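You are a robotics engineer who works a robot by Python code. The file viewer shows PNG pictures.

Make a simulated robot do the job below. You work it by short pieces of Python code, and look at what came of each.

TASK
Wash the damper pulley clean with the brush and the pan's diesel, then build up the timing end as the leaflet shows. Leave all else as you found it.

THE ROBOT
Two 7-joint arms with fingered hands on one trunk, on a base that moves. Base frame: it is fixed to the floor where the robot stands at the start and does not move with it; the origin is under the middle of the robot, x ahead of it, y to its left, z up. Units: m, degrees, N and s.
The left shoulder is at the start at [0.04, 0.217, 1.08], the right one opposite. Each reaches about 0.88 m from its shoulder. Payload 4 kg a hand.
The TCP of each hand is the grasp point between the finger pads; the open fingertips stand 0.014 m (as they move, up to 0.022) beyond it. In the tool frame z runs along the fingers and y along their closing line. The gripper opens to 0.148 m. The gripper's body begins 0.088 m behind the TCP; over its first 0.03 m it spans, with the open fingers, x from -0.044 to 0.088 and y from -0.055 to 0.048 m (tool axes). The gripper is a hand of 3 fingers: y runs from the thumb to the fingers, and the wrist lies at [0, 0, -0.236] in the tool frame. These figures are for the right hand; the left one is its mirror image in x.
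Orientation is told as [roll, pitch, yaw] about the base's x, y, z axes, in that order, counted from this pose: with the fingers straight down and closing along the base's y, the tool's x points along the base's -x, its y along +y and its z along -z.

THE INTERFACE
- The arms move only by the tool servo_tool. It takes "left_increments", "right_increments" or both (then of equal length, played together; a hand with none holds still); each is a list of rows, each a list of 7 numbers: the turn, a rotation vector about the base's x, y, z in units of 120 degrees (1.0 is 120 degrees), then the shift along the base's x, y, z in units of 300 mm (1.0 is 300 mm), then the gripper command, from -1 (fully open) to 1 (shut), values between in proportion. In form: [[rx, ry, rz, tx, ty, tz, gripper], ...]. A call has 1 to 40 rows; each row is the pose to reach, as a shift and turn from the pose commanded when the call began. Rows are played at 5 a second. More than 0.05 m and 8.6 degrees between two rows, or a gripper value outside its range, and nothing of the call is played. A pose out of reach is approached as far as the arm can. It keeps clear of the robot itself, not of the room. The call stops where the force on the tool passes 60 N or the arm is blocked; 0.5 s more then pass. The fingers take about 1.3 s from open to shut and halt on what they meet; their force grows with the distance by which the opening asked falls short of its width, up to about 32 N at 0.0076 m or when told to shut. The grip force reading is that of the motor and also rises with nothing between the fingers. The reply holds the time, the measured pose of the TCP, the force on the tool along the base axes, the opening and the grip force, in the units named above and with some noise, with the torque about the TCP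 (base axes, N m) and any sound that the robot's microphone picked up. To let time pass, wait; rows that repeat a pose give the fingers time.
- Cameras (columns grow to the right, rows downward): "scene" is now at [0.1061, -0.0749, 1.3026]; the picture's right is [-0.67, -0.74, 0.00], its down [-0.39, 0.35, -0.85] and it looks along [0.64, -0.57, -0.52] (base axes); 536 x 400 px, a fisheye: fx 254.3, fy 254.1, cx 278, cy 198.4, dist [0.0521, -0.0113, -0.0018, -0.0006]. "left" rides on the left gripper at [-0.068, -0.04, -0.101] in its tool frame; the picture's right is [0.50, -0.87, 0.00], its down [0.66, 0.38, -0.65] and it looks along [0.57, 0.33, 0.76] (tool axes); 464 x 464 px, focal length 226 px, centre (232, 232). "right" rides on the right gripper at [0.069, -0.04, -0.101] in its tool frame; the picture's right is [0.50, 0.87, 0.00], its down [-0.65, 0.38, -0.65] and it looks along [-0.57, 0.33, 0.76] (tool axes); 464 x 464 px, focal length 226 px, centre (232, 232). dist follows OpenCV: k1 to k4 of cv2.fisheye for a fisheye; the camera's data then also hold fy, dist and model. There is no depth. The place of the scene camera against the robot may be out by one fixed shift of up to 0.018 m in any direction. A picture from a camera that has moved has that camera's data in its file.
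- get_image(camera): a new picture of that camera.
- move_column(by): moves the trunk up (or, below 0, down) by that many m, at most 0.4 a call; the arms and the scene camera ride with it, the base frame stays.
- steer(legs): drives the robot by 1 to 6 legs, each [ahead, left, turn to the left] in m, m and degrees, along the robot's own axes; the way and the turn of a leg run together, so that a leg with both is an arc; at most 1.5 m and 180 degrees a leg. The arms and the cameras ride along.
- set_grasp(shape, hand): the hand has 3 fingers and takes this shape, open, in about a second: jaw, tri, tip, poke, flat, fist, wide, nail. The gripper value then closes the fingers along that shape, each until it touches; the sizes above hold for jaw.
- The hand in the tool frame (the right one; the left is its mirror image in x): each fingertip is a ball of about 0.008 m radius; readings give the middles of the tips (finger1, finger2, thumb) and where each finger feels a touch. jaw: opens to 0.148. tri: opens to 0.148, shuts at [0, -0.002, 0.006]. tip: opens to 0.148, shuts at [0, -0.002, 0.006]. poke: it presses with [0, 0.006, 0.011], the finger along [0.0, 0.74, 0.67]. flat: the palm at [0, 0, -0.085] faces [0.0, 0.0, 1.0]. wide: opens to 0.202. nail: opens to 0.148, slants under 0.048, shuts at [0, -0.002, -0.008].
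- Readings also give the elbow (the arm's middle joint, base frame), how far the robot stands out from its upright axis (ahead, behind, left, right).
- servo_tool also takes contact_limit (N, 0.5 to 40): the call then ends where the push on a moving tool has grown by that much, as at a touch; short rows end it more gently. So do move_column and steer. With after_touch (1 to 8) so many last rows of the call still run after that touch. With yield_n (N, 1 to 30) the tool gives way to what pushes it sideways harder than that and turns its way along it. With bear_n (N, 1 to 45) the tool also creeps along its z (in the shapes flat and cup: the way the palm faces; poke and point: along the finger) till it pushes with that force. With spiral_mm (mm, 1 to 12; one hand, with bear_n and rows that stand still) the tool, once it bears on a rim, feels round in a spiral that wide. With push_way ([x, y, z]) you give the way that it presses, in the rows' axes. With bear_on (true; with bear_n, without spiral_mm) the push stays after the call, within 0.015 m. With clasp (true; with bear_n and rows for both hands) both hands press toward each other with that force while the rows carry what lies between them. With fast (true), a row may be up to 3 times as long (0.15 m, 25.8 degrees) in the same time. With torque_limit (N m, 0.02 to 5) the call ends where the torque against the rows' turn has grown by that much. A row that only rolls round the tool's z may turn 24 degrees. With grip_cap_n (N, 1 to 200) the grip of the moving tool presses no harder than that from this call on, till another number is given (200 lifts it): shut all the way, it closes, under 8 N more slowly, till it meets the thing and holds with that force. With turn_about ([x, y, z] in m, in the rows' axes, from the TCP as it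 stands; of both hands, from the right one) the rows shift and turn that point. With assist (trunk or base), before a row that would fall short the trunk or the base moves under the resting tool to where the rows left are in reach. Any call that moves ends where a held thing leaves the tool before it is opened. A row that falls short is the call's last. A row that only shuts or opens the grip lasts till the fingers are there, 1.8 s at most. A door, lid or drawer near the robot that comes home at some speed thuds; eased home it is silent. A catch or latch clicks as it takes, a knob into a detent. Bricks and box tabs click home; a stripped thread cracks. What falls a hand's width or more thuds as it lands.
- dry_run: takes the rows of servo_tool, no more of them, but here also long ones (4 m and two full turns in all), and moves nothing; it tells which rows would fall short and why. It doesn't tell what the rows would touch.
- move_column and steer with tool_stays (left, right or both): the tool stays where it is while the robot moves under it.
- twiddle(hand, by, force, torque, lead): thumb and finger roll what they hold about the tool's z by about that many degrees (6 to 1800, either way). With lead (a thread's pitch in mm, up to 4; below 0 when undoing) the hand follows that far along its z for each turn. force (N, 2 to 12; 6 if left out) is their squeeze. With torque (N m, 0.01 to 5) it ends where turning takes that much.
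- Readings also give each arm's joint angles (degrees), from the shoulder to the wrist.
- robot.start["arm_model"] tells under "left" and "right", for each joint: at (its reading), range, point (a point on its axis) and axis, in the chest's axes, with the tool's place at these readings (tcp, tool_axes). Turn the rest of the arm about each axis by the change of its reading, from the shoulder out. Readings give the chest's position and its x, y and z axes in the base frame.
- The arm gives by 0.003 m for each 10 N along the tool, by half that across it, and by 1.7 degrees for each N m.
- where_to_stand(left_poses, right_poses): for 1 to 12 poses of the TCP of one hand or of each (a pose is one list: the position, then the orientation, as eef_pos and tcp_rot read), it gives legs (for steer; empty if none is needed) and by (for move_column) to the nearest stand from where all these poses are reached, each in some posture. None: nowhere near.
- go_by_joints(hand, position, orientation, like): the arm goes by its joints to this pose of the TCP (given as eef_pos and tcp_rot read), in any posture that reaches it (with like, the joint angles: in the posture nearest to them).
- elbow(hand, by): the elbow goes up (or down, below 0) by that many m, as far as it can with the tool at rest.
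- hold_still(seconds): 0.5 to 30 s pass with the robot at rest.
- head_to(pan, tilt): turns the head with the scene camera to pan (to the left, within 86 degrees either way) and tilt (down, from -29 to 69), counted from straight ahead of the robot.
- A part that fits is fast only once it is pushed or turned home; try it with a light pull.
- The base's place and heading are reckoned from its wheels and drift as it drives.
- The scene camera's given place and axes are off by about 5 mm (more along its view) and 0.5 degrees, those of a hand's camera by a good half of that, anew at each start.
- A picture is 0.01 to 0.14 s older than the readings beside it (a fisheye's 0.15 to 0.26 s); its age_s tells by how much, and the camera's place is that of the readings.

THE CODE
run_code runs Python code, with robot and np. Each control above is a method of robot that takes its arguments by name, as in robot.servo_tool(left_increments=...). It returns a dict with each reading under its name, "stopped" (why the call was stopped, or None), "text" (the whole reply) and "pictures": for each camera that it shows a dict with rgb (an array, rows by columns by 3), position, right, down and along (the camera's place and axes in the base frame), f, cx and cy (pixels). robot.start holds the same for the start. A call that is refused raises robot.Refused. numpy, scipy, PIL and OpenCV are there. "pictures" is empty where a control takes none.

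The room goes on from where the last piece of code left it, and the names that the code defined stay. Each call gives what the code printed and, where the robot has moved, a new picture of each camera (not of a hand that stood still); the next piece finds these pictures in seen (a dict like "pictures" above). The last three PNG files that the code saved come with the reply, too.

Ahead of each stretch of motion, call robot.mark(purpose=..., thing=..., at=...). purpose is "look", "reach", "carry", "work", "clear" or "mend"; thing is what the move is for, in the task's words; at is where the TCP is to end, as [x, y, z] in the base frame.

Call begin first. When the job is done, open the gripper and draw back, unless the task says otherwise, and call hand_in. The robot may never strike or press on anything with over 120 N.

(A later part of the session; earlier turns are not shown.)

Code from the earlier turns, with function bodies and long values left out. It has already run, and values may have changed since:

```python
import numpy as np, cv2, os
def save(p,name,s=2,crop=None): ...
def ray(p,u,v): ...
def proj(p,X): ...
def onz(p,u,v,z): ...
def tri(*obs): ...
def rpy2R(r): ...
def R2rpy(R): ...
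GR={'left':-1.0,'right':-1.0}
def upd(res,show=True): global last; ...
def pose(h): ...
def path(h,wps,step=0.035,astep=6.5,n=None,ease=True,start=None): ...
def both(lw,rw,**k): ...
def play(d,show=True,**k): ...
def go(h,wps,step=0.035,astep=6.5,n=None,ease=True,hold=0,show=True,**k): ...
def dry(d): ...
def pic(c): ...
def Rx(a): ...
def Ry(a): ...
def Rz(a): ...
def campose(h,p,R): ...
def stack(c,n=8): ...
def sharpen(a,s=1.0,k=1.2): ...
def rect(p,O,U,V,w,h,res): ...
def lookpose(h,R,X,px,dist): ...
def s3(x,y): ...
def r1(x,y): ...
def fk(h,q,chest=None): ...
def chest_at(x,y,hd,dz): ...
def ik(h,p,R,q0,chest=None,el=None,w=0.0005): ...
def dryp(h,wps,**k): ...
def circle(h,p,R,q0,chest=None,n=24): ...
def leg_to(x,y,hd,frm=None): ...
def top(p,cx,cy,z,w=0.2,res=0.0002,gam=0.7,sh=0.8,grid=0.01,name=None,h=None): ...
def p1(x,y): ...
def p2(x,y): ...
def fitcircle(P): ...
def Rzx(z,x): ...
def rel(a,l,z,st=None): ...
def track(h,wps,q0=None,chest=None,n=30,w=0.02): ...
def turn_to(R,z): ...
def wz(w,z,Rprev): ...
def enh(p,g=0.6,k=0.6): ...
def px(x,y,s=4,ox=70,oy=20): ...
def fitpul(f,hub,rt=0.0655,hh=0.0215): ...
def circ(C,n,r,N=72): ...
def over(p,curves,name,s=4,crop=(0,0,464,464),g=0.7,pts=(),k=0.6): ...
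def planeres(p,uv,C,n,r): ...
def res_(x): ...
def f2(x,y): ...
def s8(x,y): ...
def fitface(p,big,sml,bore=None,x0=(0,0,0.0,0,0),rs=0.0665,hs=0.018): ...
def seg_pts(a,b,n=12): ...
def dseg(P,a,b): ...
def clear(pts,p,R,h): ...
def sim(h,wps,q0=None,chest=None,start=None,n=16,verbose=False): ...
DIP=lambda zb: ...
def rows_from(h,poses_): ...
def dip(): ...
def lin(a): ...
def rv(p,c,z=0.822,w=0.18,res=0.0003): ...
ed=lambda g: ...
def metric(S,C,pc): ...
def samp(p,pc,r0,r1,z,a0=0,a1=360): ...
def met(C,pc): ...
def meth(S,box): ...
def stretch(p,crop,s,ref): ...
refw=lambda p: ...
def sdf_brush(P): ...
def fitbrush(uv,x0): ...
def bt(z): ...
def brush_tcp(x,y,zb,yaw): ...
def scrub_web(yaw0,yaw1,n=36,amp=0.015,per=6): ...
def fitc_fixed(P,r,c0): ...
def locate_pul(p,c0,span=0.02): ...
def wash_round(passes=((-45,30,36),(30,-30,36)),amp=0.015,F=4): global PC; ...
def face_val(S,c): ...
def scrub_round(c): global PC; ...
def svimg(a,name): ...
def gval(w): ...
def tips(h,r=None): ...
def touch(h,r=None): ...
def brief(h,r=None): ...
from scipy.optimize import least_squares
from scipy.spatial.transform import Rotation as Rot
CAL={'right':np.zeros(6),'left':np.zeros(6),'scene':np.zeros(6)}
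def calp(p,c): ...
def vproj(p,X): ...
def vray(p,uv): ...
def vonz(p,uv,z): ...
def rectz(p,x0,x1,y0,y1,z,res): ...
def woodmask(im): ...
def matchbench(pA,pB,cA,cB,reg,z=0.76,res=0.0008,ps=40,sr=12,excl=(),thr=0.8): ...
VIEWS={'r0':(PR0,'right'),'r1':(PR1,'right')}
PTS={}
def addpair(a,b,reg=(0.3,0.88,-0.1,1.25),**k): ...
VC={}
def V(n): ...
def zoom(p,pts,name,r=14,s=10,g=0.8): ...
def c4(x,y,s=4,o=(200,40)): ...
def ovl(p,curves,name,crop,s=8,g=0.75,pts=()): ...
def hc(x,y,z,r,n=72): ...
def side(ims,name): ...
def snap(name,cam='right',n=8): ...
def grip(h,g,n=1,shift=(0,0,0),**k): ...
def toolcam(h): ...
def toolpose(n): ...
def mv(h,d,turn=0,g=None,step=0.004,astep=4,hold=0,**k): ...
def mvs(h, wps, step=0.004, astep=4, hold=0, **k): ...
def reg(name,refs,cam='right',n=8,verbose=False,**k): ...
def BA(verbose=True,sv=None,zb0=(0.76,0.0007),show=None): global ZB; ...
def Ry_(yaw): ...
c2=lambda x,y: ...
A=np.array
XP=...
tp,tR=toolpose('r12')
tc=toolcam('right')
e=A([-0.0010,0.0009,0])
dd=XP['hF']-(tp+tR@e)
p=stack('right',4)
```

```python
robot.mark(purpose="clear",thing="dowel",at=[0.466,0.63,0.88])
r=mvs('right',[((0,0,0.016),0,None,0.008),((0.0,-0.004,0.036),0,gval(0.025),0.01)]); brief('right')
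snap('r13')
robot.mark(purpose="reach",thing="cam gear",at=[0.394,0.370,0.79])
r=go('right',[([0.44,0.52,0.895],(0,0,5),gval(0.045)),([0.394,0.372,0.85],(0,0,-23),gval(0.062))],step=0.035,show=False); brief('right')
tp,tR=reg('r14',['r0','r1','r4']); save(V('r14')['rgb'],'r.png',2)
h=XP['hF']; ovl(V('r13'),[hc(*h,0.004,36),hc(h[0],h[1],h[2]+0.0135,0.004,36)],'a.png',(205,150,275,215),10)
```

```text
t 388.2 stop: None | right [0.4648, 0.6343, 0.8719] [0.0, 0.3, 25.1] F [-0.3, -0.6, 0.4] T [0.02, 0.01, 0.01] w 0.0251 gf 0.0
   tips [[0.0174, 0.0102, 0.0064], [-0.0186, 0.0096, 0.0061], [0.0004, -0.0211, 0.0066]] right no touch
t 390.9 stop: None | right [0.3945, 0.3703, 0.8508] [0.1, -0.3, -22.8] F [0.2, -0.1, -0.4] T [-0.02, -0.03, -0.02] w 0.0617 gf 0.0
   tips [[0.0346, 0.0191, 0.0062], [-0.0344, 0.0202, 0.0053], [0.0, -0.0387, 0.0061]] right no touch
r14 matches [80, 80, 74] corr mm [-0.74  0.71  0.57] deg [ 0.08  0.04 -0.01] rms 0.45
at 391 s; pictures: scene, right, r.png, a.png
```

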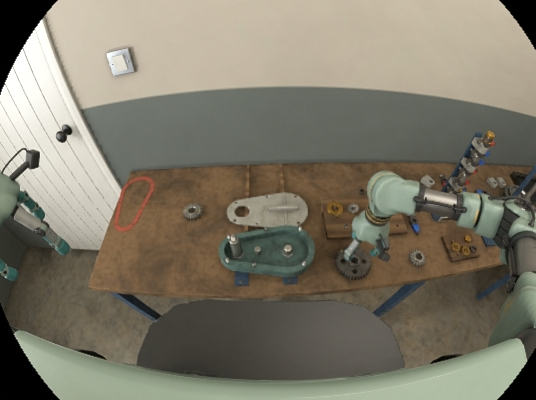

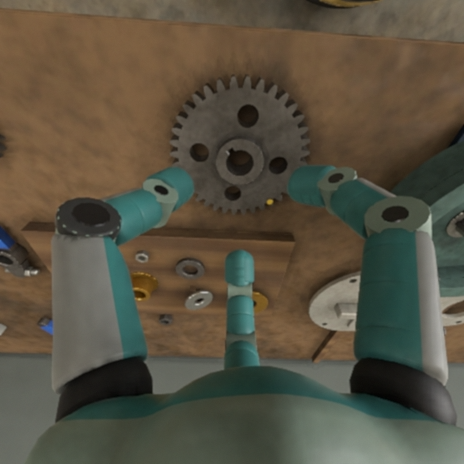

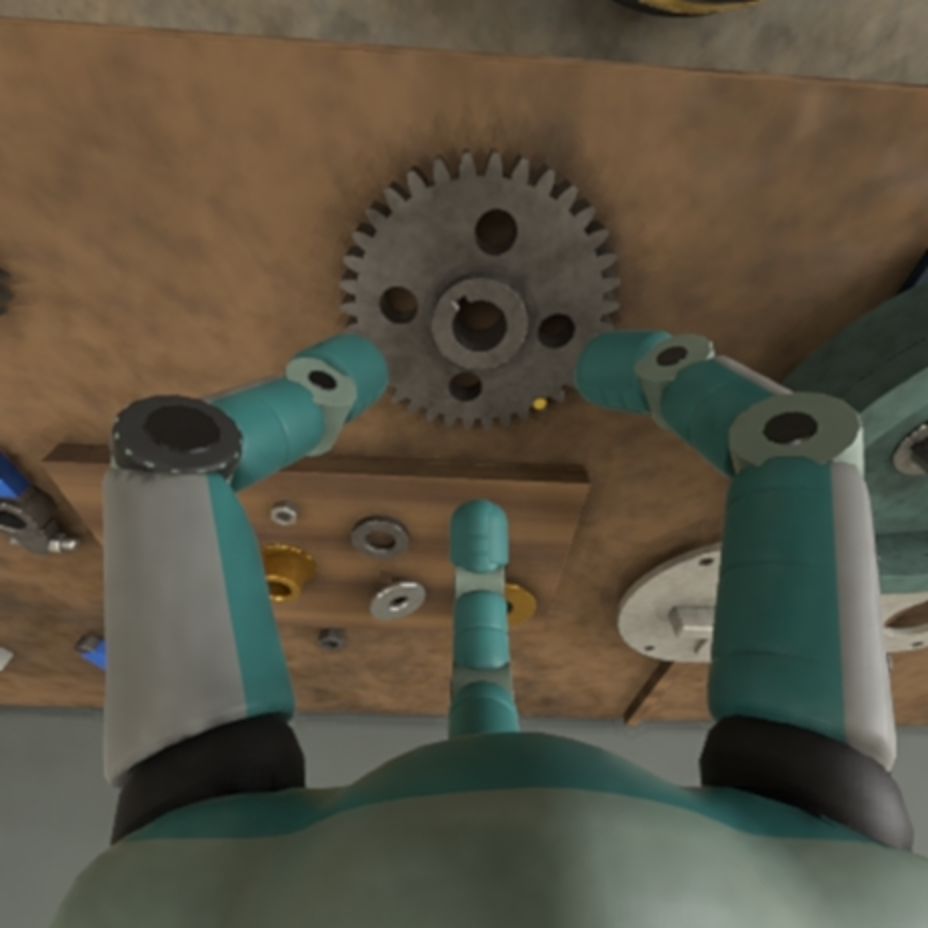

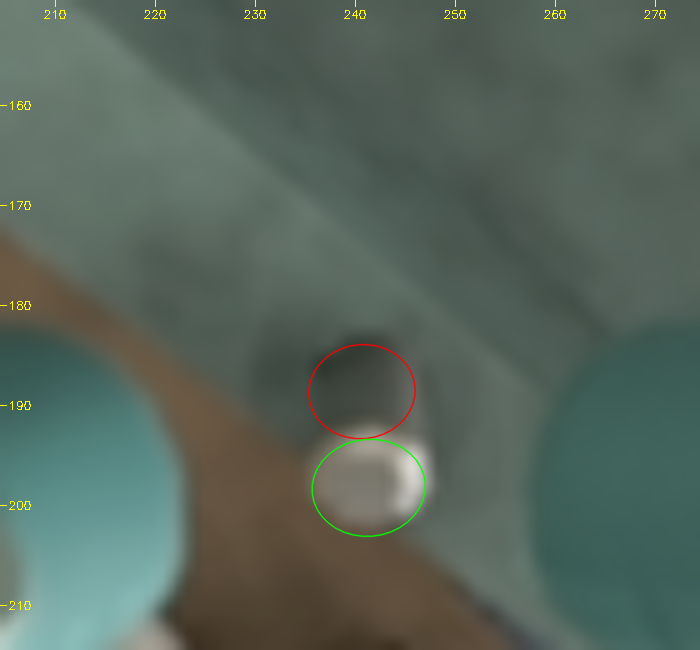

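```python
from scipy.ndimage import map_coordinates, gaussian_filter
def gray(p,w=(1/3,1/3,1/3)): return np.asarray(p['rgb'],np.float32)@A(w,np.float32)
def edges(p,x,y,z,r,arc=(0,360),n=72,span=2.5,pol=0,w=(1/3,1/3,1/3),thr=3):
    a=np.radians(np.linspace(arc[0],arc[1],n,endpoint=False)); G=gaussian_filter(gray(p,w),0.5)
    D=np.stack([np.cos(a),np.sin(a),0*a],1); C=A([x,y,z])
    u=vproj(p,C+r*D); T=vproj(p,C+r*(D+1e-3*np.stack([-np.sin(a),np.cos(a),0*a],1)))-u; O=vproj(p,C+r*1.01*D)-u
    N=np.stack([T[:,1],-T[:,0]],1); N/=np.linalg.norm(N,axis=1)[:,None]; N*=np.sign((N*O).sum(1))[:,None]
    s=np.arange(-span,span+.01,0.25); out=[]
    for i in range(n):
        P_=u[i]+np.outer(np.r_[s[0]-.5,s[0]-.25,s,s[-1]+.25,s[-1]+.5],N[i])
        if P_.min()<1 or P_.max()>462: continue
        v=map_coordinates(G,[P_[:,1],P_[:,0]],order=3,prefilter=True) if False else map_coordinates(G,[P_[:,1],P_[:,0]],order=1)
        g=v[4:]-v[:-4]; g=g*pol if pol else np.abs(g); k=g.argmax()
        if k in(0,len(g)-1) or g[k]<thr: continue
        lo,hi=max(0,k-3),min(len(g),k+4); ww=np.clip(g[lo:hi]-0.6*g[k],0,None)
        out.append(u[i]+N[i]*(s[lo:hi]@ww/ww.sum()))
    return A(out).reshape(-1,2)
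def fitC(obs,x,y,z,r,fix='',it=2,span=2.5,**k):
    # obs: list of (picture, arc)
    q=A([x,y,z,r],float); free=[i for i,c in enumerate('xyzr') if c not in fix]
    for j in range(it):
        E=[(p,edges(p,*q,arc=arc,span=span if j==0 else 1.5,**k)) for p,arc in obs]
        def f(v):
            q2=q.copy(); q2[free]=v
            return np.concatenate([np.linalg.norm(vonz(p,e,q2[2])[:,:2]-q2[:2],axis=1)-q2[3] for p,e in E if len(e)])*1000
        s=least_squares(f,q[free],loss='cauchy',f_scale=0.25,x_scale=0.001); q[free]=s.x
    return q,[len(e) for p,e in E],float(np.median(np.abs(s.fun)).round(2))
def tz(n,X,z,w=0.13,name=None,res=0.00015,grid=0.01): return top(V(n) if isinstance(n,str) else n,X[0],X[1],z,w=w,res=res,grid=grid,name=name)
print(tri((V('r14'),*c2(539,404)),(V('r0'),*c4(456,135))), tri((V('r14'),*c2(480,325)),(V('r0'),*c4(279,170))), tri((V('r14'),*c2(496,231)),(V('r0'),*c4(185,82))))
tz('r14',(0.393,0.368),0.776,name='a.png'); tz('r14',(0.393,0.368),0.79,w=0.06,res=0.00008,name='b.png')
```

```text
(array([0.4267, 0.4047, 0.7752]), [0.0001, 0.0001]) (array([0.3897, 0.3711, 0.7796]), [0.0001, 0.0001]) (array([0.3566, 0.3723, 0.7719]), [0.0003, 0.0003])
at 391 s; pictures: a.png, b.png
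```

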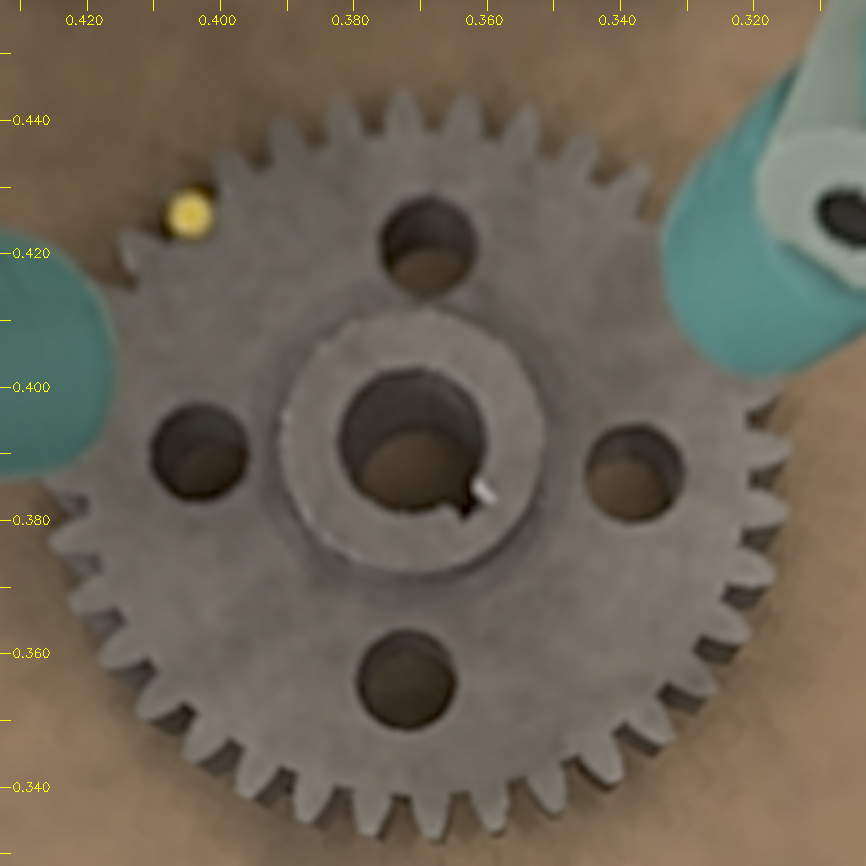

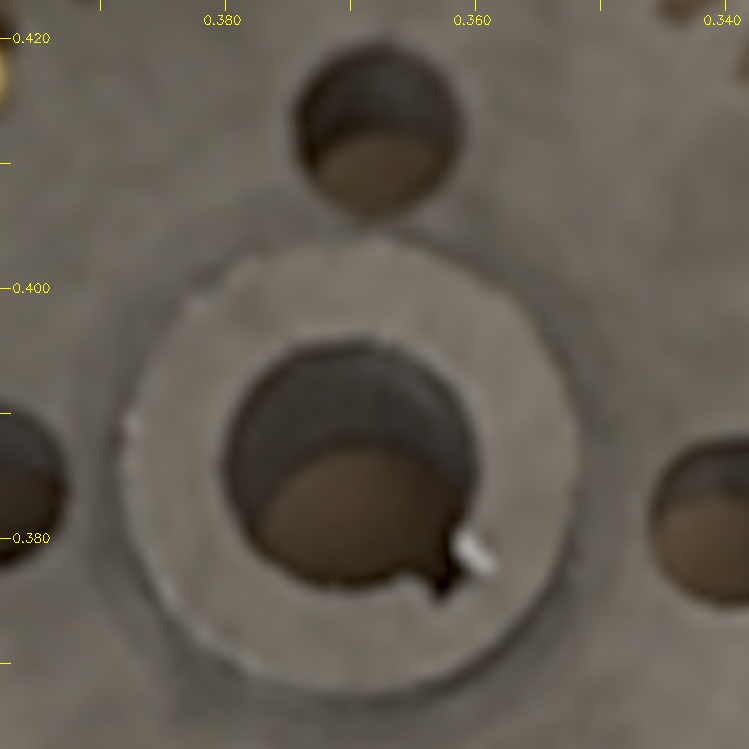

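```python
O=[(V('r14'),(0,360)),(V('r0'),(0,360))]
bore,n_,e_=fitC([(V('r14'),(-110,200)),(V('r0'),(-110,200))],0.3897,0.3711,0.780,0.0107,pol=1); print('bore',bore,n_,e_)
H=[]
for x,y in [(0.4225,0.369),(0.391,0.404),(0.357,0.372),(0.388,0.3375)]:
    q,n_,e_=fitC(O,x,y,0.773,0.0075,pol=1); print(q,n_,e_); H.append(q)
H=A(H); print(H.mean(0))
print('angles',[np.degrees(np.arctan2(q[1]-H[:,1].mean(),q[0]-H[:,0].mean())).round(1) for q in H])
cx,cy=H[:,:2].mean(0)
side([ovl(V(n),[hc(cx,cy,bore[2],bore[3]),hc(cx,cy,bore[2],0.019),hc(cx,cy,H[:,2].mean(),0.019),hc(cx,cy,0.76,bore[3])],None,cr,10) for n,cr in [('r14',(205,125,275,195)),('r0',(240,50,305,115))]],'a.png')
# case: collar heights, inner wall
side([ovl(V('r12'),[hc(0.4083,0.5725,0.8257,0.009),hc(0.4083,0.5725,0.80,0.016)],None,(215,0,295,80),8),ovl(V('r4'),[hc(0.4083,0.5725,0.8257,0.009),hc(0.4083,0.5725,0.80,0.016)],None,(110,150,190,230),8)],'b.png')
top(V('r12'),0.41,0.61,0.8255,w=0.2,res=0.0002,name='c.png')
```

```text
bore [0.3892 0.3705 0.7823 0.0107] [72, 72] 0.13
[0.4223 0.369  0.774  0.0075] [67, 72] 0.09
[0.3908 0.4034 0.7745 0.0076] [72, 72] 0.09
[0.3564 0.3721 0.7745 0.0076] [72, 72] 0.12
[0.3881 0.3376 0.7734 0.0076] [72, 72] 0.12
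[0.3894 0.3705 0.7741 0.0076]
angles [np.float64(-2.7), np.float64(87.6), np.float64(177.2), np.float64(-92.3)]
at 391 s; pictures: a.png, b.png, c.png
```

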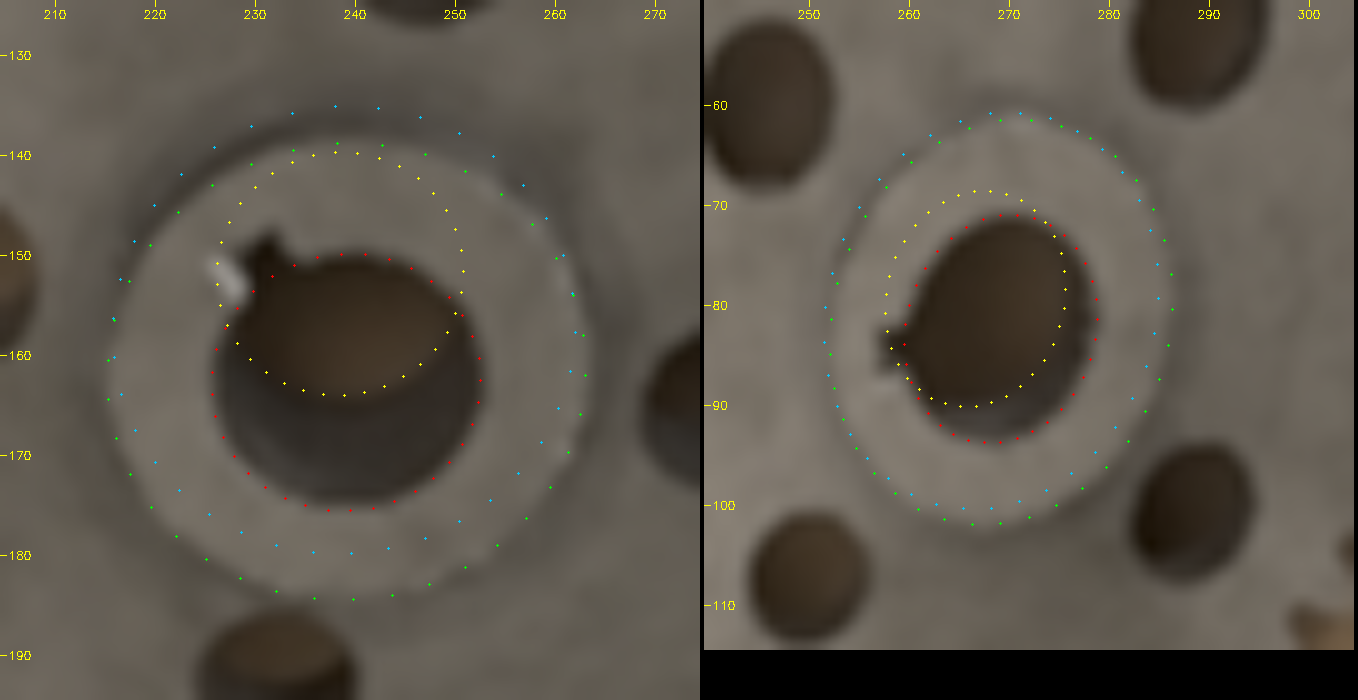

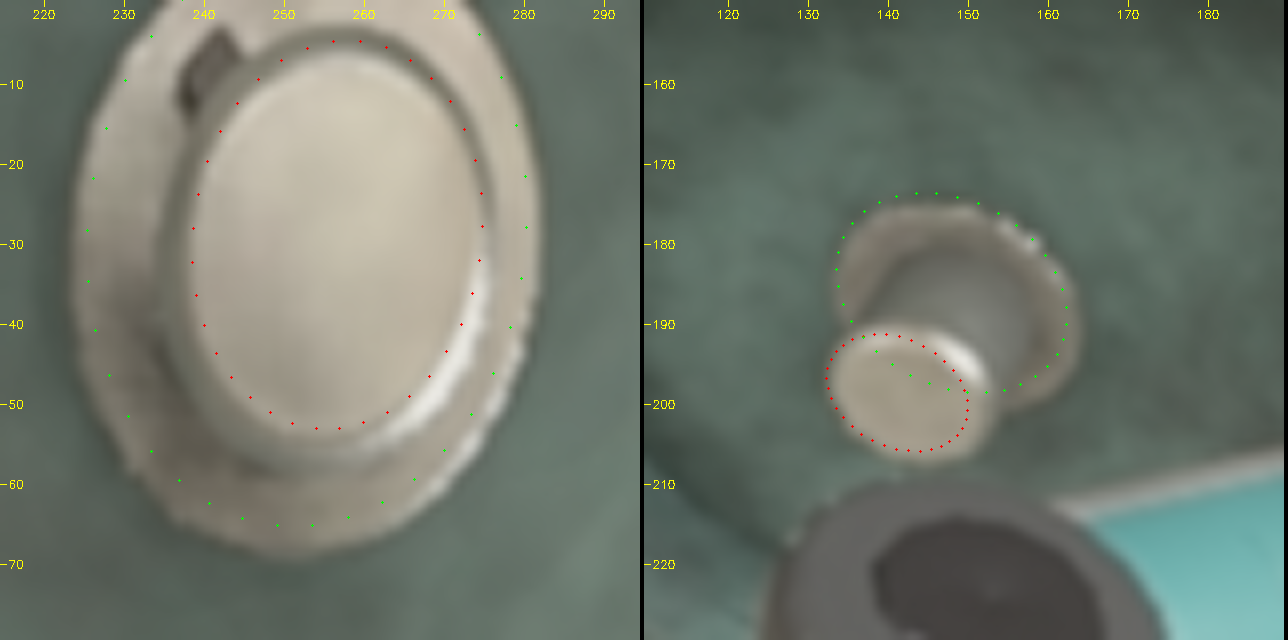

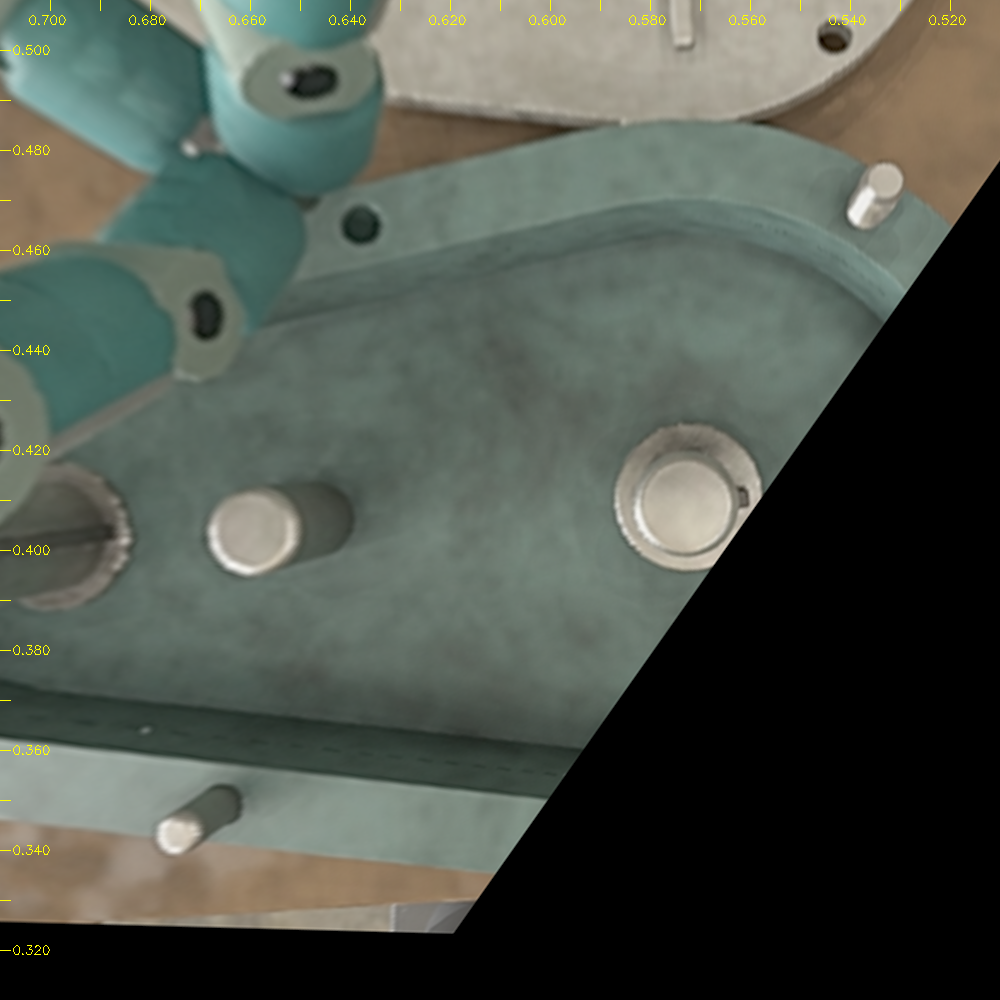

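```python
CG=A([0.3893,0.3705])
r=robot.set_grasp(shape='nail',hand='right'); GR['right']=-1; upd(r,False); brief('right')
robot.mark(purpose="reach",thing="cam gear",at=[CG[0],CG[1],0.788])
p0,_=pose('right'); dd=np.r_[CG,0.805]-tp
r=mvs('right',[((dd[0]*.6,dd[1]*.6,-0.012),3,gval(0.075),0.004),(dd,5.3,gval(0.048),0.009)],hold=2); brief('right')
tp,tR=reg('r15',['r14','r0']); print(tp,R2rpy(tR)); save(V('r15')['rgb'],'r.png',2)
ps=stack('scene',8); save(ps['rgb'],'s.png',10,crop=(320,210,400,290))
```

```text
t 391.8 stop: None | right [0.3947, 0.3702, 0.8508] [0.0, -0.3, -22.7] F [-0.3, -0.4, 0.0] T [0.01, 0.0, -0.01] w 0.1407 gf 0.2
   tips [[0.0703, 0.0401, 0.0066], [-0.0695, 0.0411, 0.0063], [0.0002, -0.08, 0.0069]] right no touch
t 394.3 stop: None | right [0.3876, 0.3706, 0.8047] [-0.2, -0.1, -17.7] F [-0.1, -0.8, 0.1] T [0.03, -0.03, -0.01] w 0.0495 gf 0.0
   tips [[0.0267, 0.0165, -0.0089], [-0.027, 0.0155, -0.0082], [0.0001, -0.0321, -0.0064]] right no touch
r15 matches [80, 47] corr mm [ 0.1  -1.45  0.02] deg [-0.06  0.04 -0.01] rms 0.85
[0.3894 0.3713 0.8042] [ -0.3693  -0.0408 -17.7667]
at 394 s; pictures: scene, right, r.png, s.png
```

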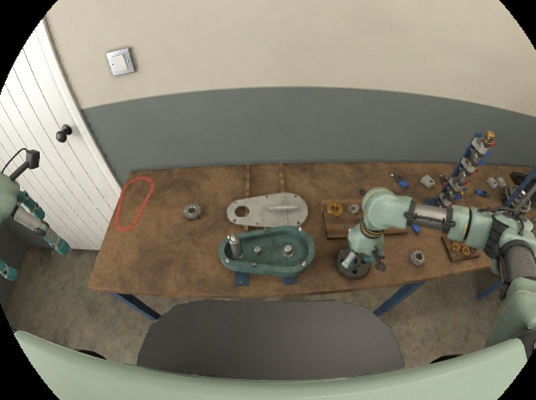

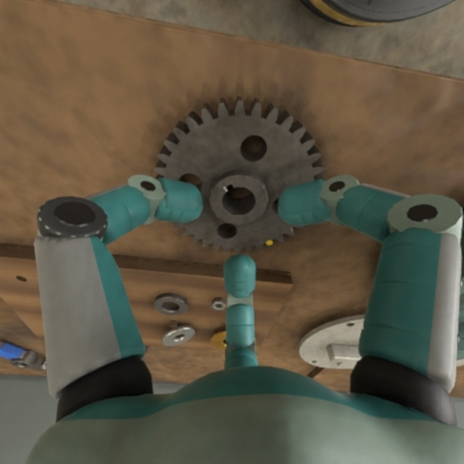

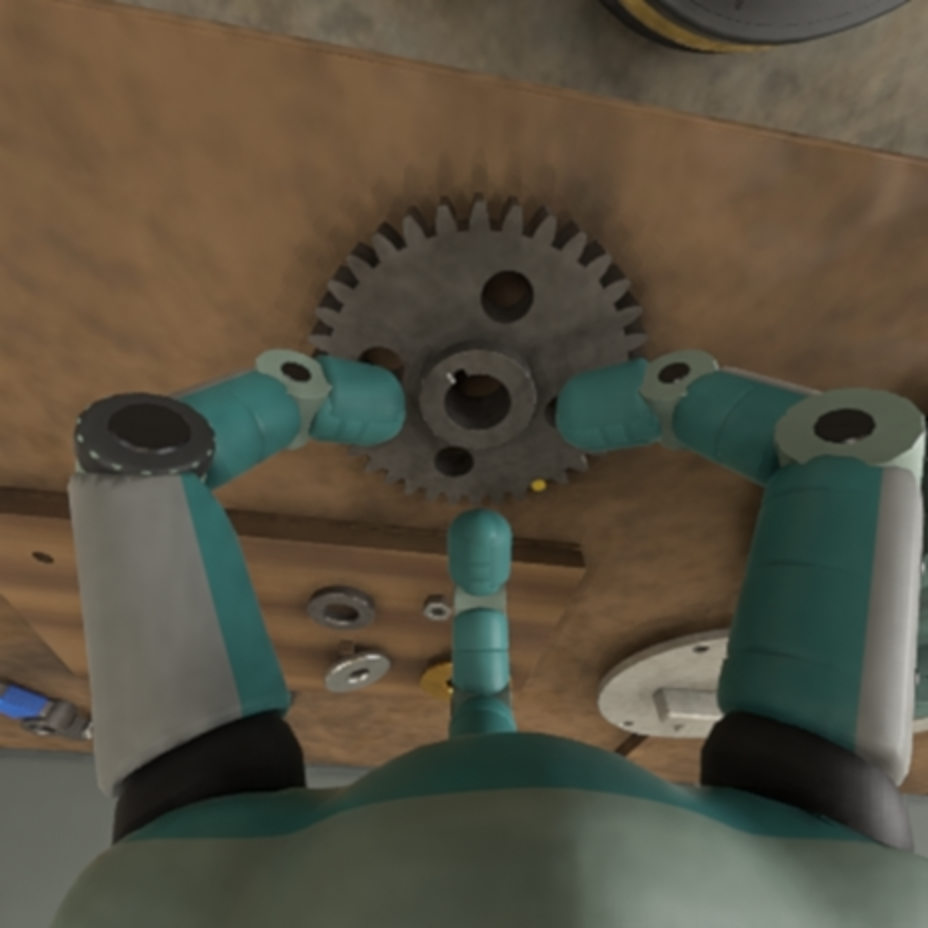

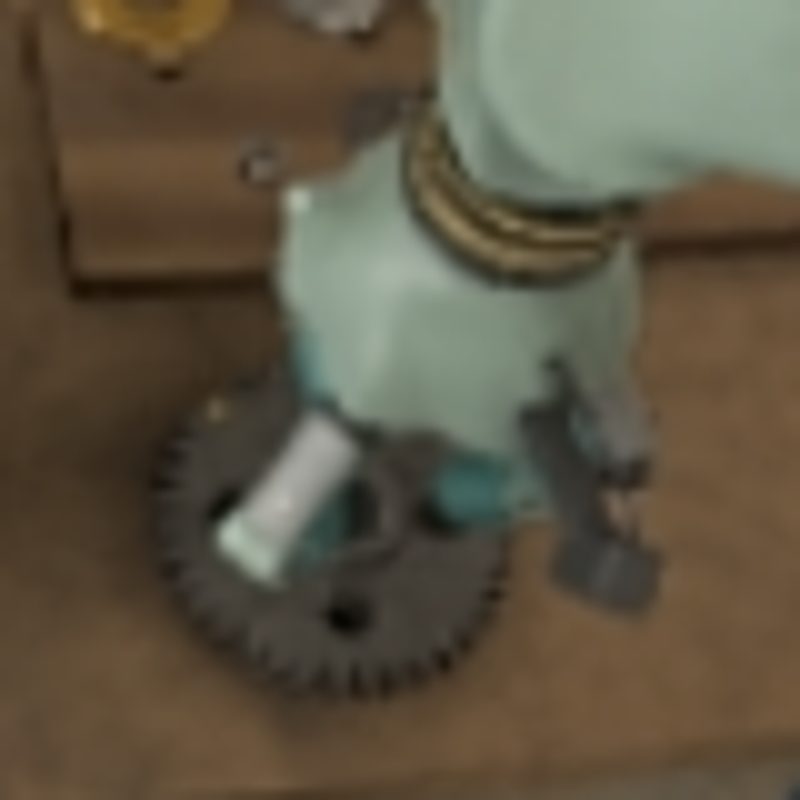

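```python
dd=np.r_[CG,0]-tp
r=mvs('right',[((0,-0.0005,-0.02),0,None,0.005),((0,-0.0005,-0.036),0,None,0.002)],contact_limit=3); brief('right')
r=robot.servo_tool(right_increments=[[0,0,0,0,0,0,1.0]]*3,bear_n=3,grip_cap_n=200); GR['right']=1.0; upd(r,False); brief('right')
snap('r16'); save(V('r16')['rgb'],'r.png',2)
```

```text
t 397.5 stop: stopped in row 13 (right hand): the force on the tool changed by as much as was asked; the commanded pose now lies on the row's line, as far along as the tool got | right [0.3895, 0.3703, 0.7727] [-0.1, -0.1, -17.7] F [-0.8, 0.3, 1.6] T [0.04, -0.01, -0.03] w 0.0487 gf 0.1
   tips [[0.0283, 0.0161, -0.0073], [-0.0277, 0.0161, -0.0085], [-0.0003, -0.0314, -0.0081]] right_touch: [[0.0239, 0.0142, 0.0], -, -]
   | stopped in row 13 (right hand): the force on the tool changed by as much as was asked; the commanded pose now lies on the row's line, as far along as the tool got
t 399.6 stop: None | right [0.3891, 0.3715, 0.7727] [-0.2, -0.1, -17.7] F [-0.6, -1.1, 3.6] T [-0.03, 0.04, 0.04] w 0.0331 gf 32.2
   tips [[0.0212, 0.0123, -0.0098], [-0.0211, 0.0122, -0.0078], [0.0001, -0.0229, -0.0091]] right_touch: [[0.0158, 0.0101, -0.0044], [-0.0164, 0.011, -0.0055], [0.0011, -0.0177, -0.0049]]
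at 400 s; pictures: scene, right, r.png
```

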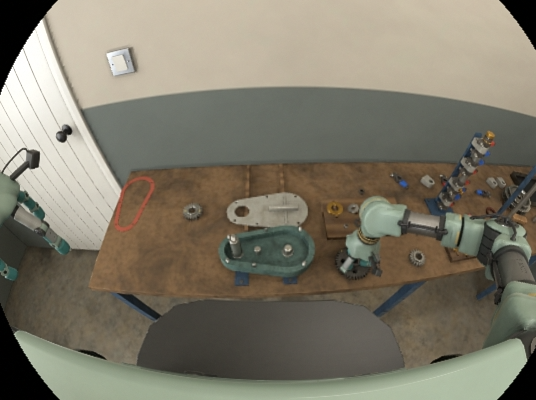

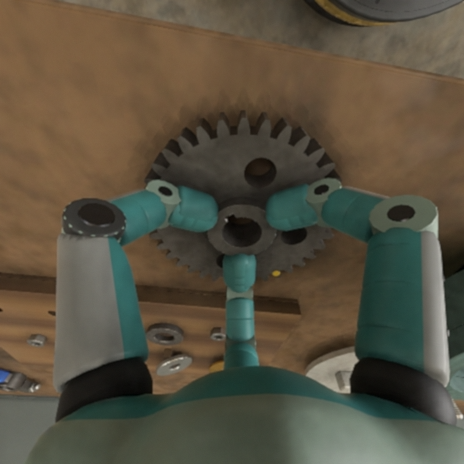

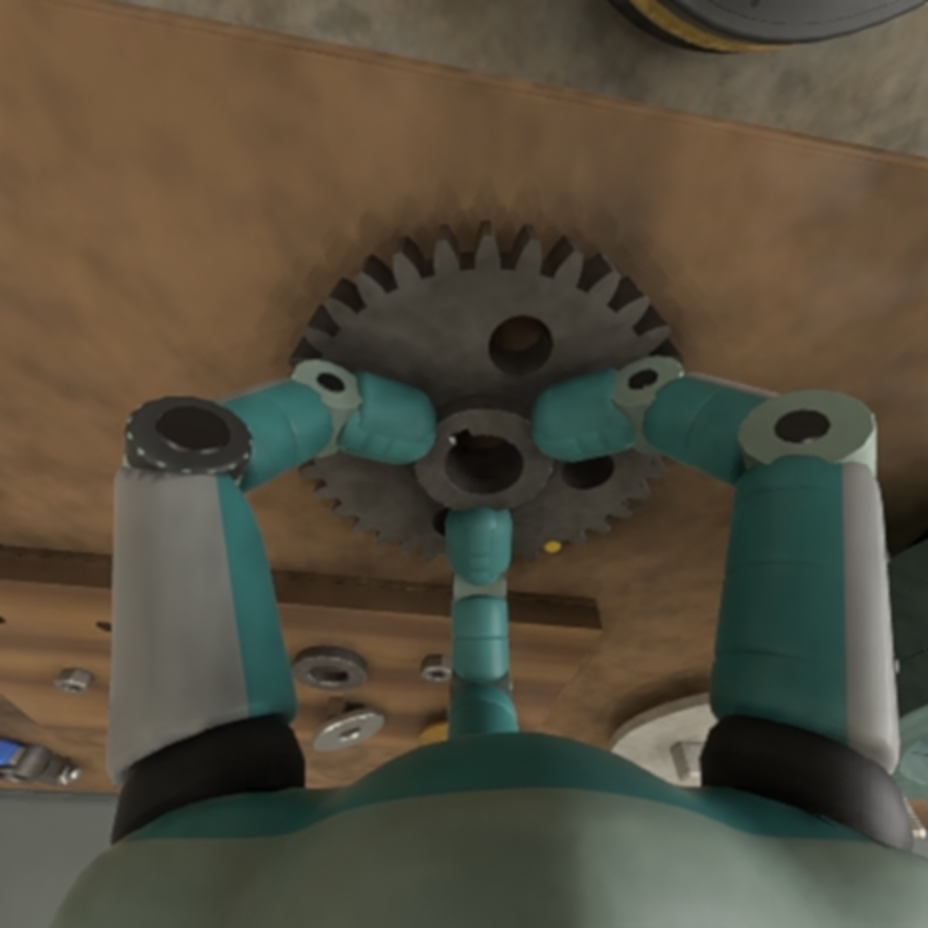

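```python
robot.mark(purpose="carry",thing="cam gear",at=[0.4083,0.5725,0.85])
r=mvs('right',[((0,0,0.006),0,None,0.003),((0,0,0.02),0,None,0.007)],hold=3); brief('right')
snap('r17'); 
def intool(n):
    p=dict(toolcam(VIEWS[n][1])); p['rgb']=VIEWS[n][0]['rgb']; return p
side([ovl(intool(n),[],None,(190,150,310,290),6) for n in ('r16','r17')],'a.png')
```

```text
t 401.7 stop: None | right [0.388, 0.3692, 0.7914] [-0.3, -0.2, -17.8] F [0.0, -0.3, -7.7] T [0.01, 0.01, 0.03] w 0.028 gf 32.7
   tips [[0.0185, 0.0112, -0.0094], [-0.0191, 0.0119, -0.0078], [0.0001, -0.0211, -0.0079]] right_touch: [[0.016, 0.0103, -0.0022], [-0.0175, 0.0105, -0.0009], [0.0009, -0.0189, -0.0009]]
at 402 s; pictures: scene, right, a.png
```

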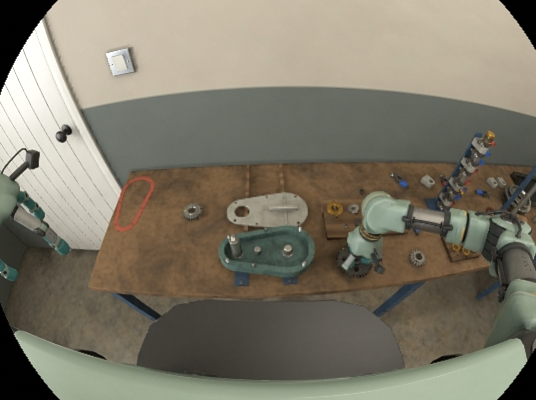

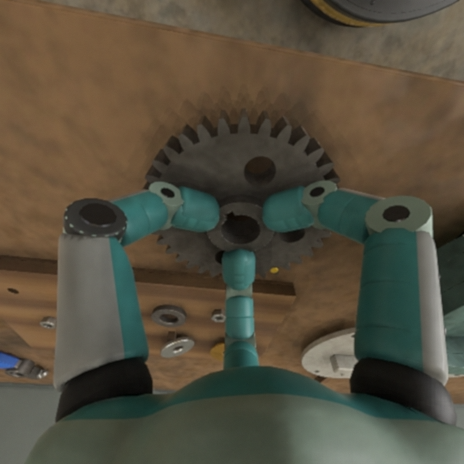

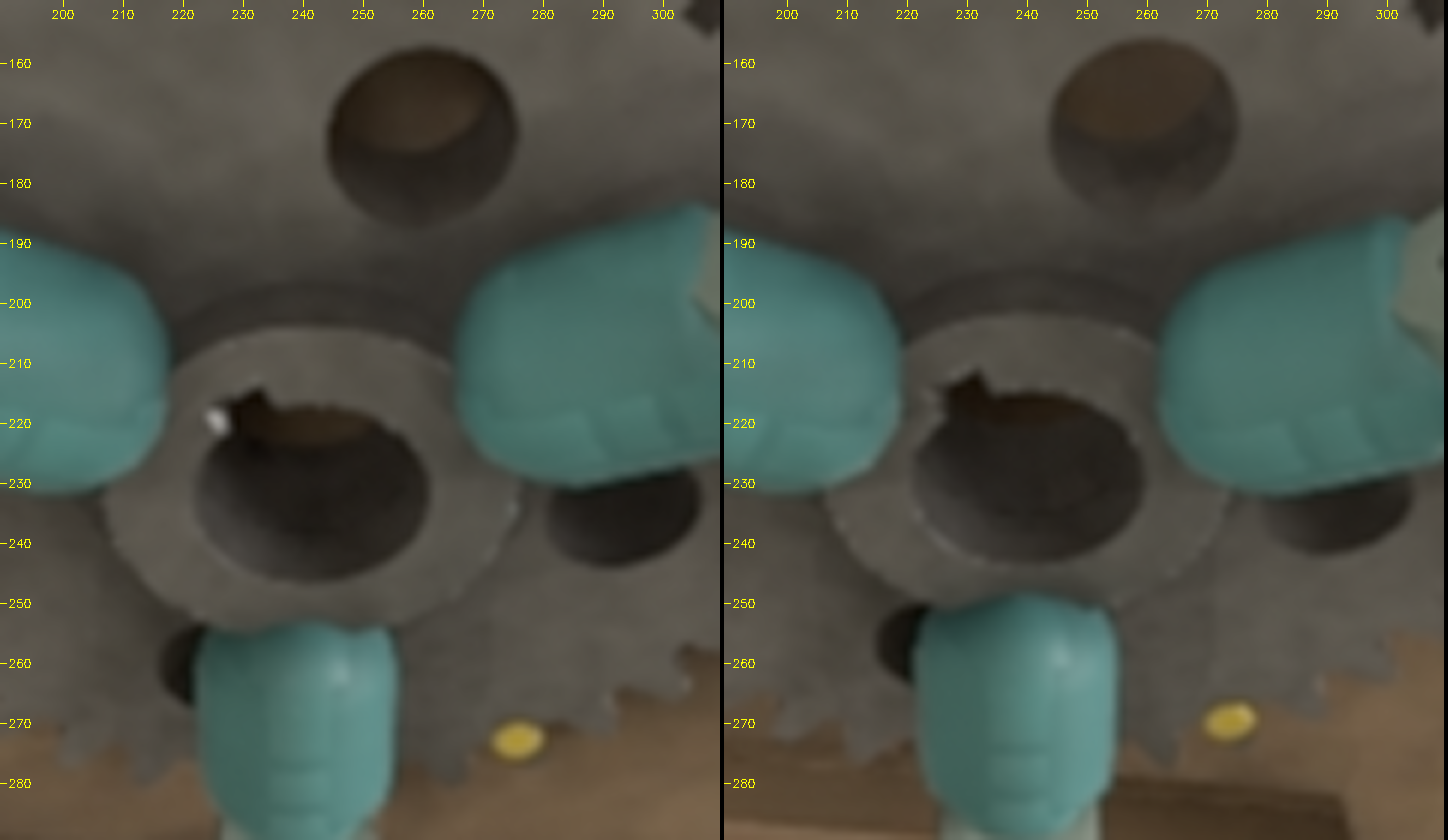

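```python
r=robot.hold_still(seconds=1.5); upd(r,False); brief('right')
snap('r18')
def gearpose(n,q0,show=None):
    # bore and the near hole of the cam gear, in the tool frame
    p=intool(n)
    b,n1,e1=fitC([(p,(0,360))],*q0,0.0107,fix='r',pol=1,span=4,it=3)
    return b,e1
for n in ('r16','r17','r18'): print(n,gearpose(n,(0,0,-0.008)))
```

```text
t 403.2 stop: None | right [0.3881, 0.3696, 0.7917] [-0.3, -0.2, -17.8] F [0.1, 0.8, -8.3] T [-0.01, -0.01, -0.03] w 0.0276 gf 32.4
   tips [[0.0185, 0.0112, -0.0094], [-0.0191, 0.0119, -0.0078], [-0.0001, -0.0214, -0.0096]] right_touch: [[0.0157, 0.0111, -0.0009], [-0.0175, 0.0116, -0.0011], [0.001, -0.0188, -0.0014]]
r16 (array([ 0.0013,  0.    , -0.0102,  0.0107]), 0.07)
r17 (array([-0.0001,  0.0004, -0.0063,  0.0107]), 0.12)
r18 (array([ 0.    ,  0.0007, -0.0065,  0.0107]), 0.15)
at 403 s; pictures: scene
```

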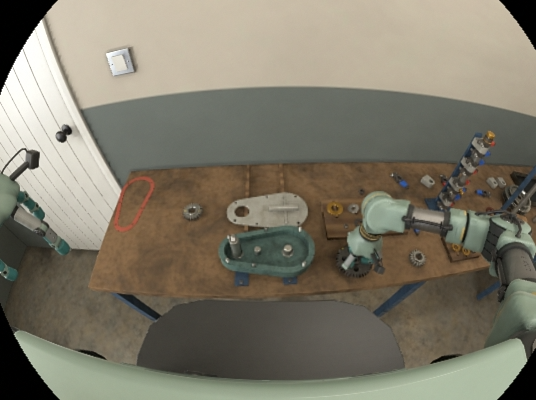

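```python
def cedges(p,Rm,t,c,span=2.5,n=60,thr=2):
    # c=(x,y,z,r,pol,arc) in object frame; returns image points
    x,y,z,r,pol,arc=c[:6]; w=c[6] if len(c)>6 else (1/3,1/3,1/3)
    q=dict(p); q['position']=Rm.T@(A(p['position'])-t)
    for k in('right','down','along'): q[k]=Rm.T@A(p[k])
    return edges(q,x,y,z,r,arc=arc,n=n,span=span,pol=pol,w=w,thr=thr)
def inobj(p,Rm,t):
    q=dict(p); q['position']=Rm.T@(A(p['position'])-t)
    for k in('right','down','along'): q[k]=Rm.T@A(p[k])
    return q
def fitobj(p,R0,t0,circles,points=(),span=3.5,it=3,tilt=0.03,zs=0.003):
    x=np.zeros(6); RT=lambda x:(Rot.from_rotvec(x[3:]).as_matrix()@R0,t0+x[:3])
    for j in range(it):
        E=[cedges(p,*RT(x),c,span=span if j==0 else 1.5) for c in circles]
        def f(x):
            q=inobj(p,*RT(x)); R_=[]
            for c,e in zip(circles,E):
                if len(e): R_.append((np.linalg.norm(vonz(q,e,c[2])[:,:2]-c[:2],axis=1)-c[3])*1000/0.25/np.sqrt(max(1,len(e)/15)))
            for X,uv in points: R_.append((vproj(q,A(X))[0]-uv)/0.25)
            R_.append([x[3]/tilt,x[4]/tilt,x[2]/zs,x[5]/0.5]); return np.concatenate(R_)
        s=least_squares(f,x,loss='cauchy',f_scale=1.0,x_scale=[.001]*3+[.02]*3); x=s.x
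    Rm,t=RT(x); sd=np.sqrt(np.diag(np.linalg.inv(s.jac.T@s.jac)))
    print('fit n',[len(e) for e in E],'t',np.round(t,4),'axis',np.round(Rm[:,2],4),'xdir %.1f'%np.degrees(np.arctan2(Rm[1,0],Rm[0,0])),'sd',np.round(sd[:3]*1000,2),np.round(np.degrees(sd[3:]),2))
    return Rm,t
def blob(p,u,v,r=6,col='yellow'):
    im=np.asarray(p['rgb'],np.float32); u0,v0=int(round(u)),int(round(v)); w=im[v0-r:v0+r+1,u0-r:u0+r+1]
    s=(w[...,0]+w[...,1])/2-w[...,2] if col=='yellow' else (255-w.mean(2) if col=='dark' else w.mean(2))
    s=np.clip(s-(s.min()+s.max())/2,0,None); yy,xx=np.mgrid[-r:r+1,-r:r+1]
    return A([u0+(s*xx).sum()/s.sum(),v0+(s*yy).sum()/s.sum()])
# cam gear model: origin at bore top, z up, x toward the dot
hq=0.033/np.sqrt(2)
def camcirc(which): 
    Hs={0:(hq,hq),1:(-hq,hq),2:(-hq,-hq),3:(hq,-hq)}
    return [(0,0,0,0.0107,1,(-160,160))]+[(*Hs[i],-0.0082,0.0076,1,(0,360)) for i in which]
CAMDOT=(0.0506,0,-0.0071)
Rg,tg=fitobj(V('r14'),Rz(42.5),A([0.3893,0.3705,0.7823]),camcirc([0,1,2,3]),[(CAMDOT,blob(V('r14'),269.3,201.8))])
# in the tool: object z is -tool z
tR0=rpy2R([0,0,-17.7]); R0=tR0.T@Rz(42.5)
p=intool('r18'); RgT,tgT=fitobj(p,R0,A([0,0.0006,-0.0066]),camcirc([1])+[(hq,hq,-0.0082,0.0076,1,(-90,60))],[(CAMDOT,blob(p,273.7,269.7))])
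ovl(inobj(p,RgT,tgT),[hc(*c[:4]) for c in camcirc([0,1,2,3])]+[hc(0,0,-0.0082,0.057,144),hc(0,0,0,0.019)],'a.png',(130,100,360,300),5)
# key direction
for n in ('r12','r13'):
    pass
snapP=V('r12'); top(snapP,0.4083,0.5700,0.822,w=0.04,res=0.00005,grid=0.005,name='b.png')
print(Rz(90))
```

```text
fit n [60, 60, 60, 60, 56] t [0.3893 0.3707 0.7823] axis [0.0025 0.0035 1.    ] xdir 42.2 sd [0.12 0.07 0.3 ] [0.29 0.29 0.1 ]
fit n [60, 51, 60] t [ 0.      0.0006 -0.0067] axis [-0.0203  0.0034 -0.9998] xdir 121.1 sd [0.19 0.18 0.34] [0.25 0.48 0.19]
[[ 0. -1.  0.]
 [ 1.  0.  0.]
 [ 0.  0.  1.]]
at 403 s; pictures: a.png, b.png
```

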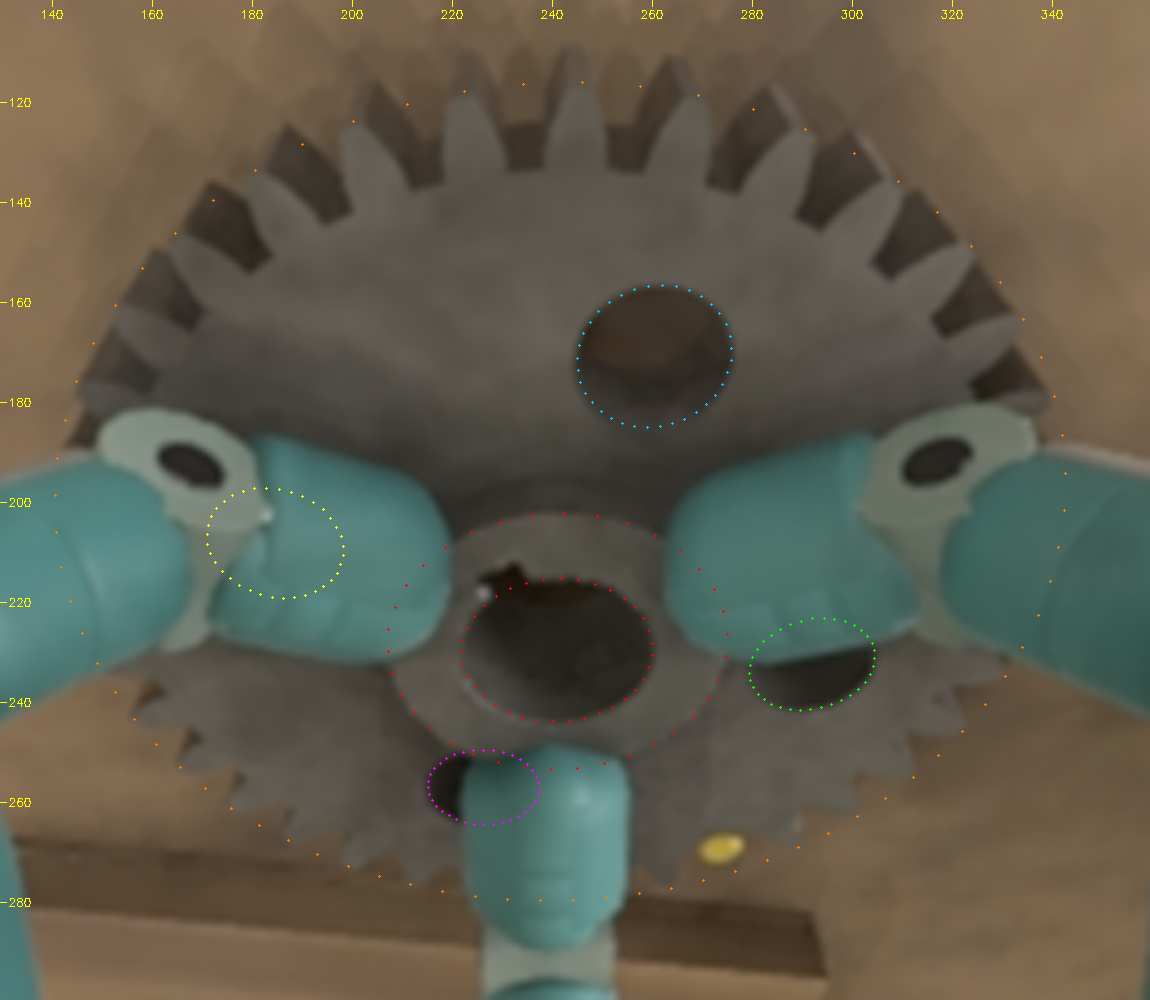

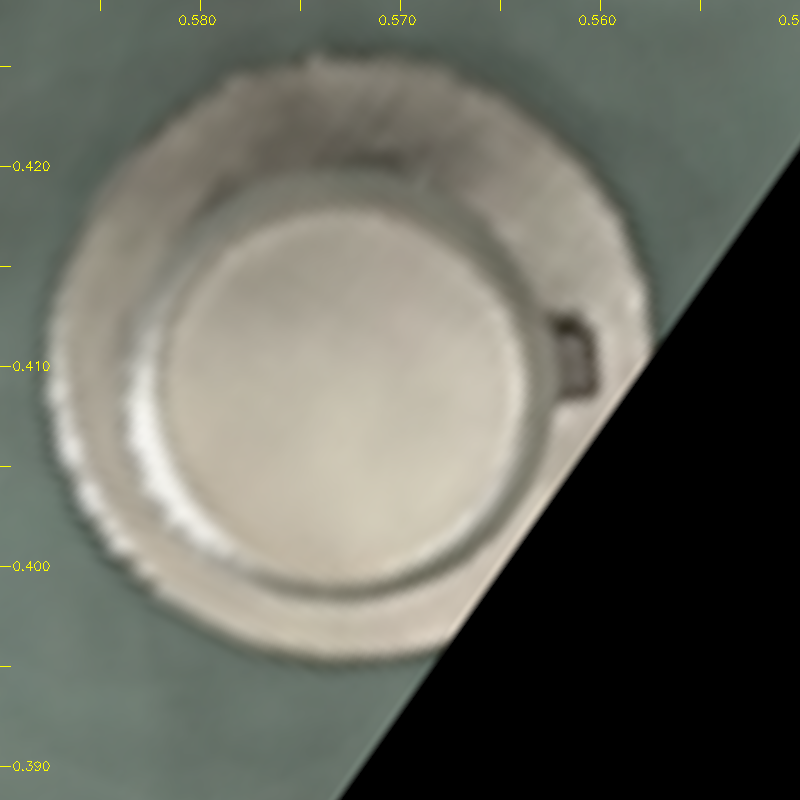

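```python
AX=np.degrees(np.arctan2(XP['crank'][1]-XP['cam'][1],XP['crank'][0]-XP['cam'][0])); print(AX)
def objtarget(C,ang,RoT,toT):
    Rt=Rz(ang)@RoT.T; return A(C)-Rt@toT,Rt
C=XP['cam'].copy(); C[2]=0.860
pt,Rt=objtarget(C,AX,RgT,tgT); print(pt,R2rpy(Rt))
wps=[([0.39,0.39,0.85],(0,0,-12),None),([0.40,0.46,0.877],(0,0,10),None),([pt[0],pt[1]-0.01,0.875],Rt,None),(pt,Rt,None)]
sim('right',wps)
r=go('right',wps,step=0.018,astep=4,hold=1,show=False); brief('right')
if r['stopped'] is None:
    tp,tR=reg('r19',['r5','r4','r12','r14']); save(V('r19')['rgb'],'r.png',2)
```

```text
93.2677650333414
[0.4088 0.5722 0.8533] [ 0.1937 -1.1651 34.3486]
right end q [ 66.  19. -91.  95.  96. -99. -16.] el [0.321 0.306 1.134] short 0.0 {'leaflet': 0.871, 'post': 0.382, 'pattern': 0.315}
t 408.1 stop: None | right [0.409, 0.574, 0.853] [0.6, -1.3, 34.5] F [0.6, 0.1, -8.6] T [0.01, -0.01, 0.04] w 0.0275 gf 32.6
   tips [[0.0185, 0.0112, -0.0094], [-0.0191, 0.0119, -0.0078], [-0.0001, -0.0214, -0.0096]] right_touch: [[0.0167, 0.0113, -0.002], [-0.0158, 0.0113, -0.001], [0.0016, -0.0183, -0.0017]]
r19 matches [27, 37, 80, 23] corr mm [-0.22 -0.51 -0.13] deg [-0.03  0.03  0.02] rms 0.67
at 408 s; pictures: scene, right, r.png
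```

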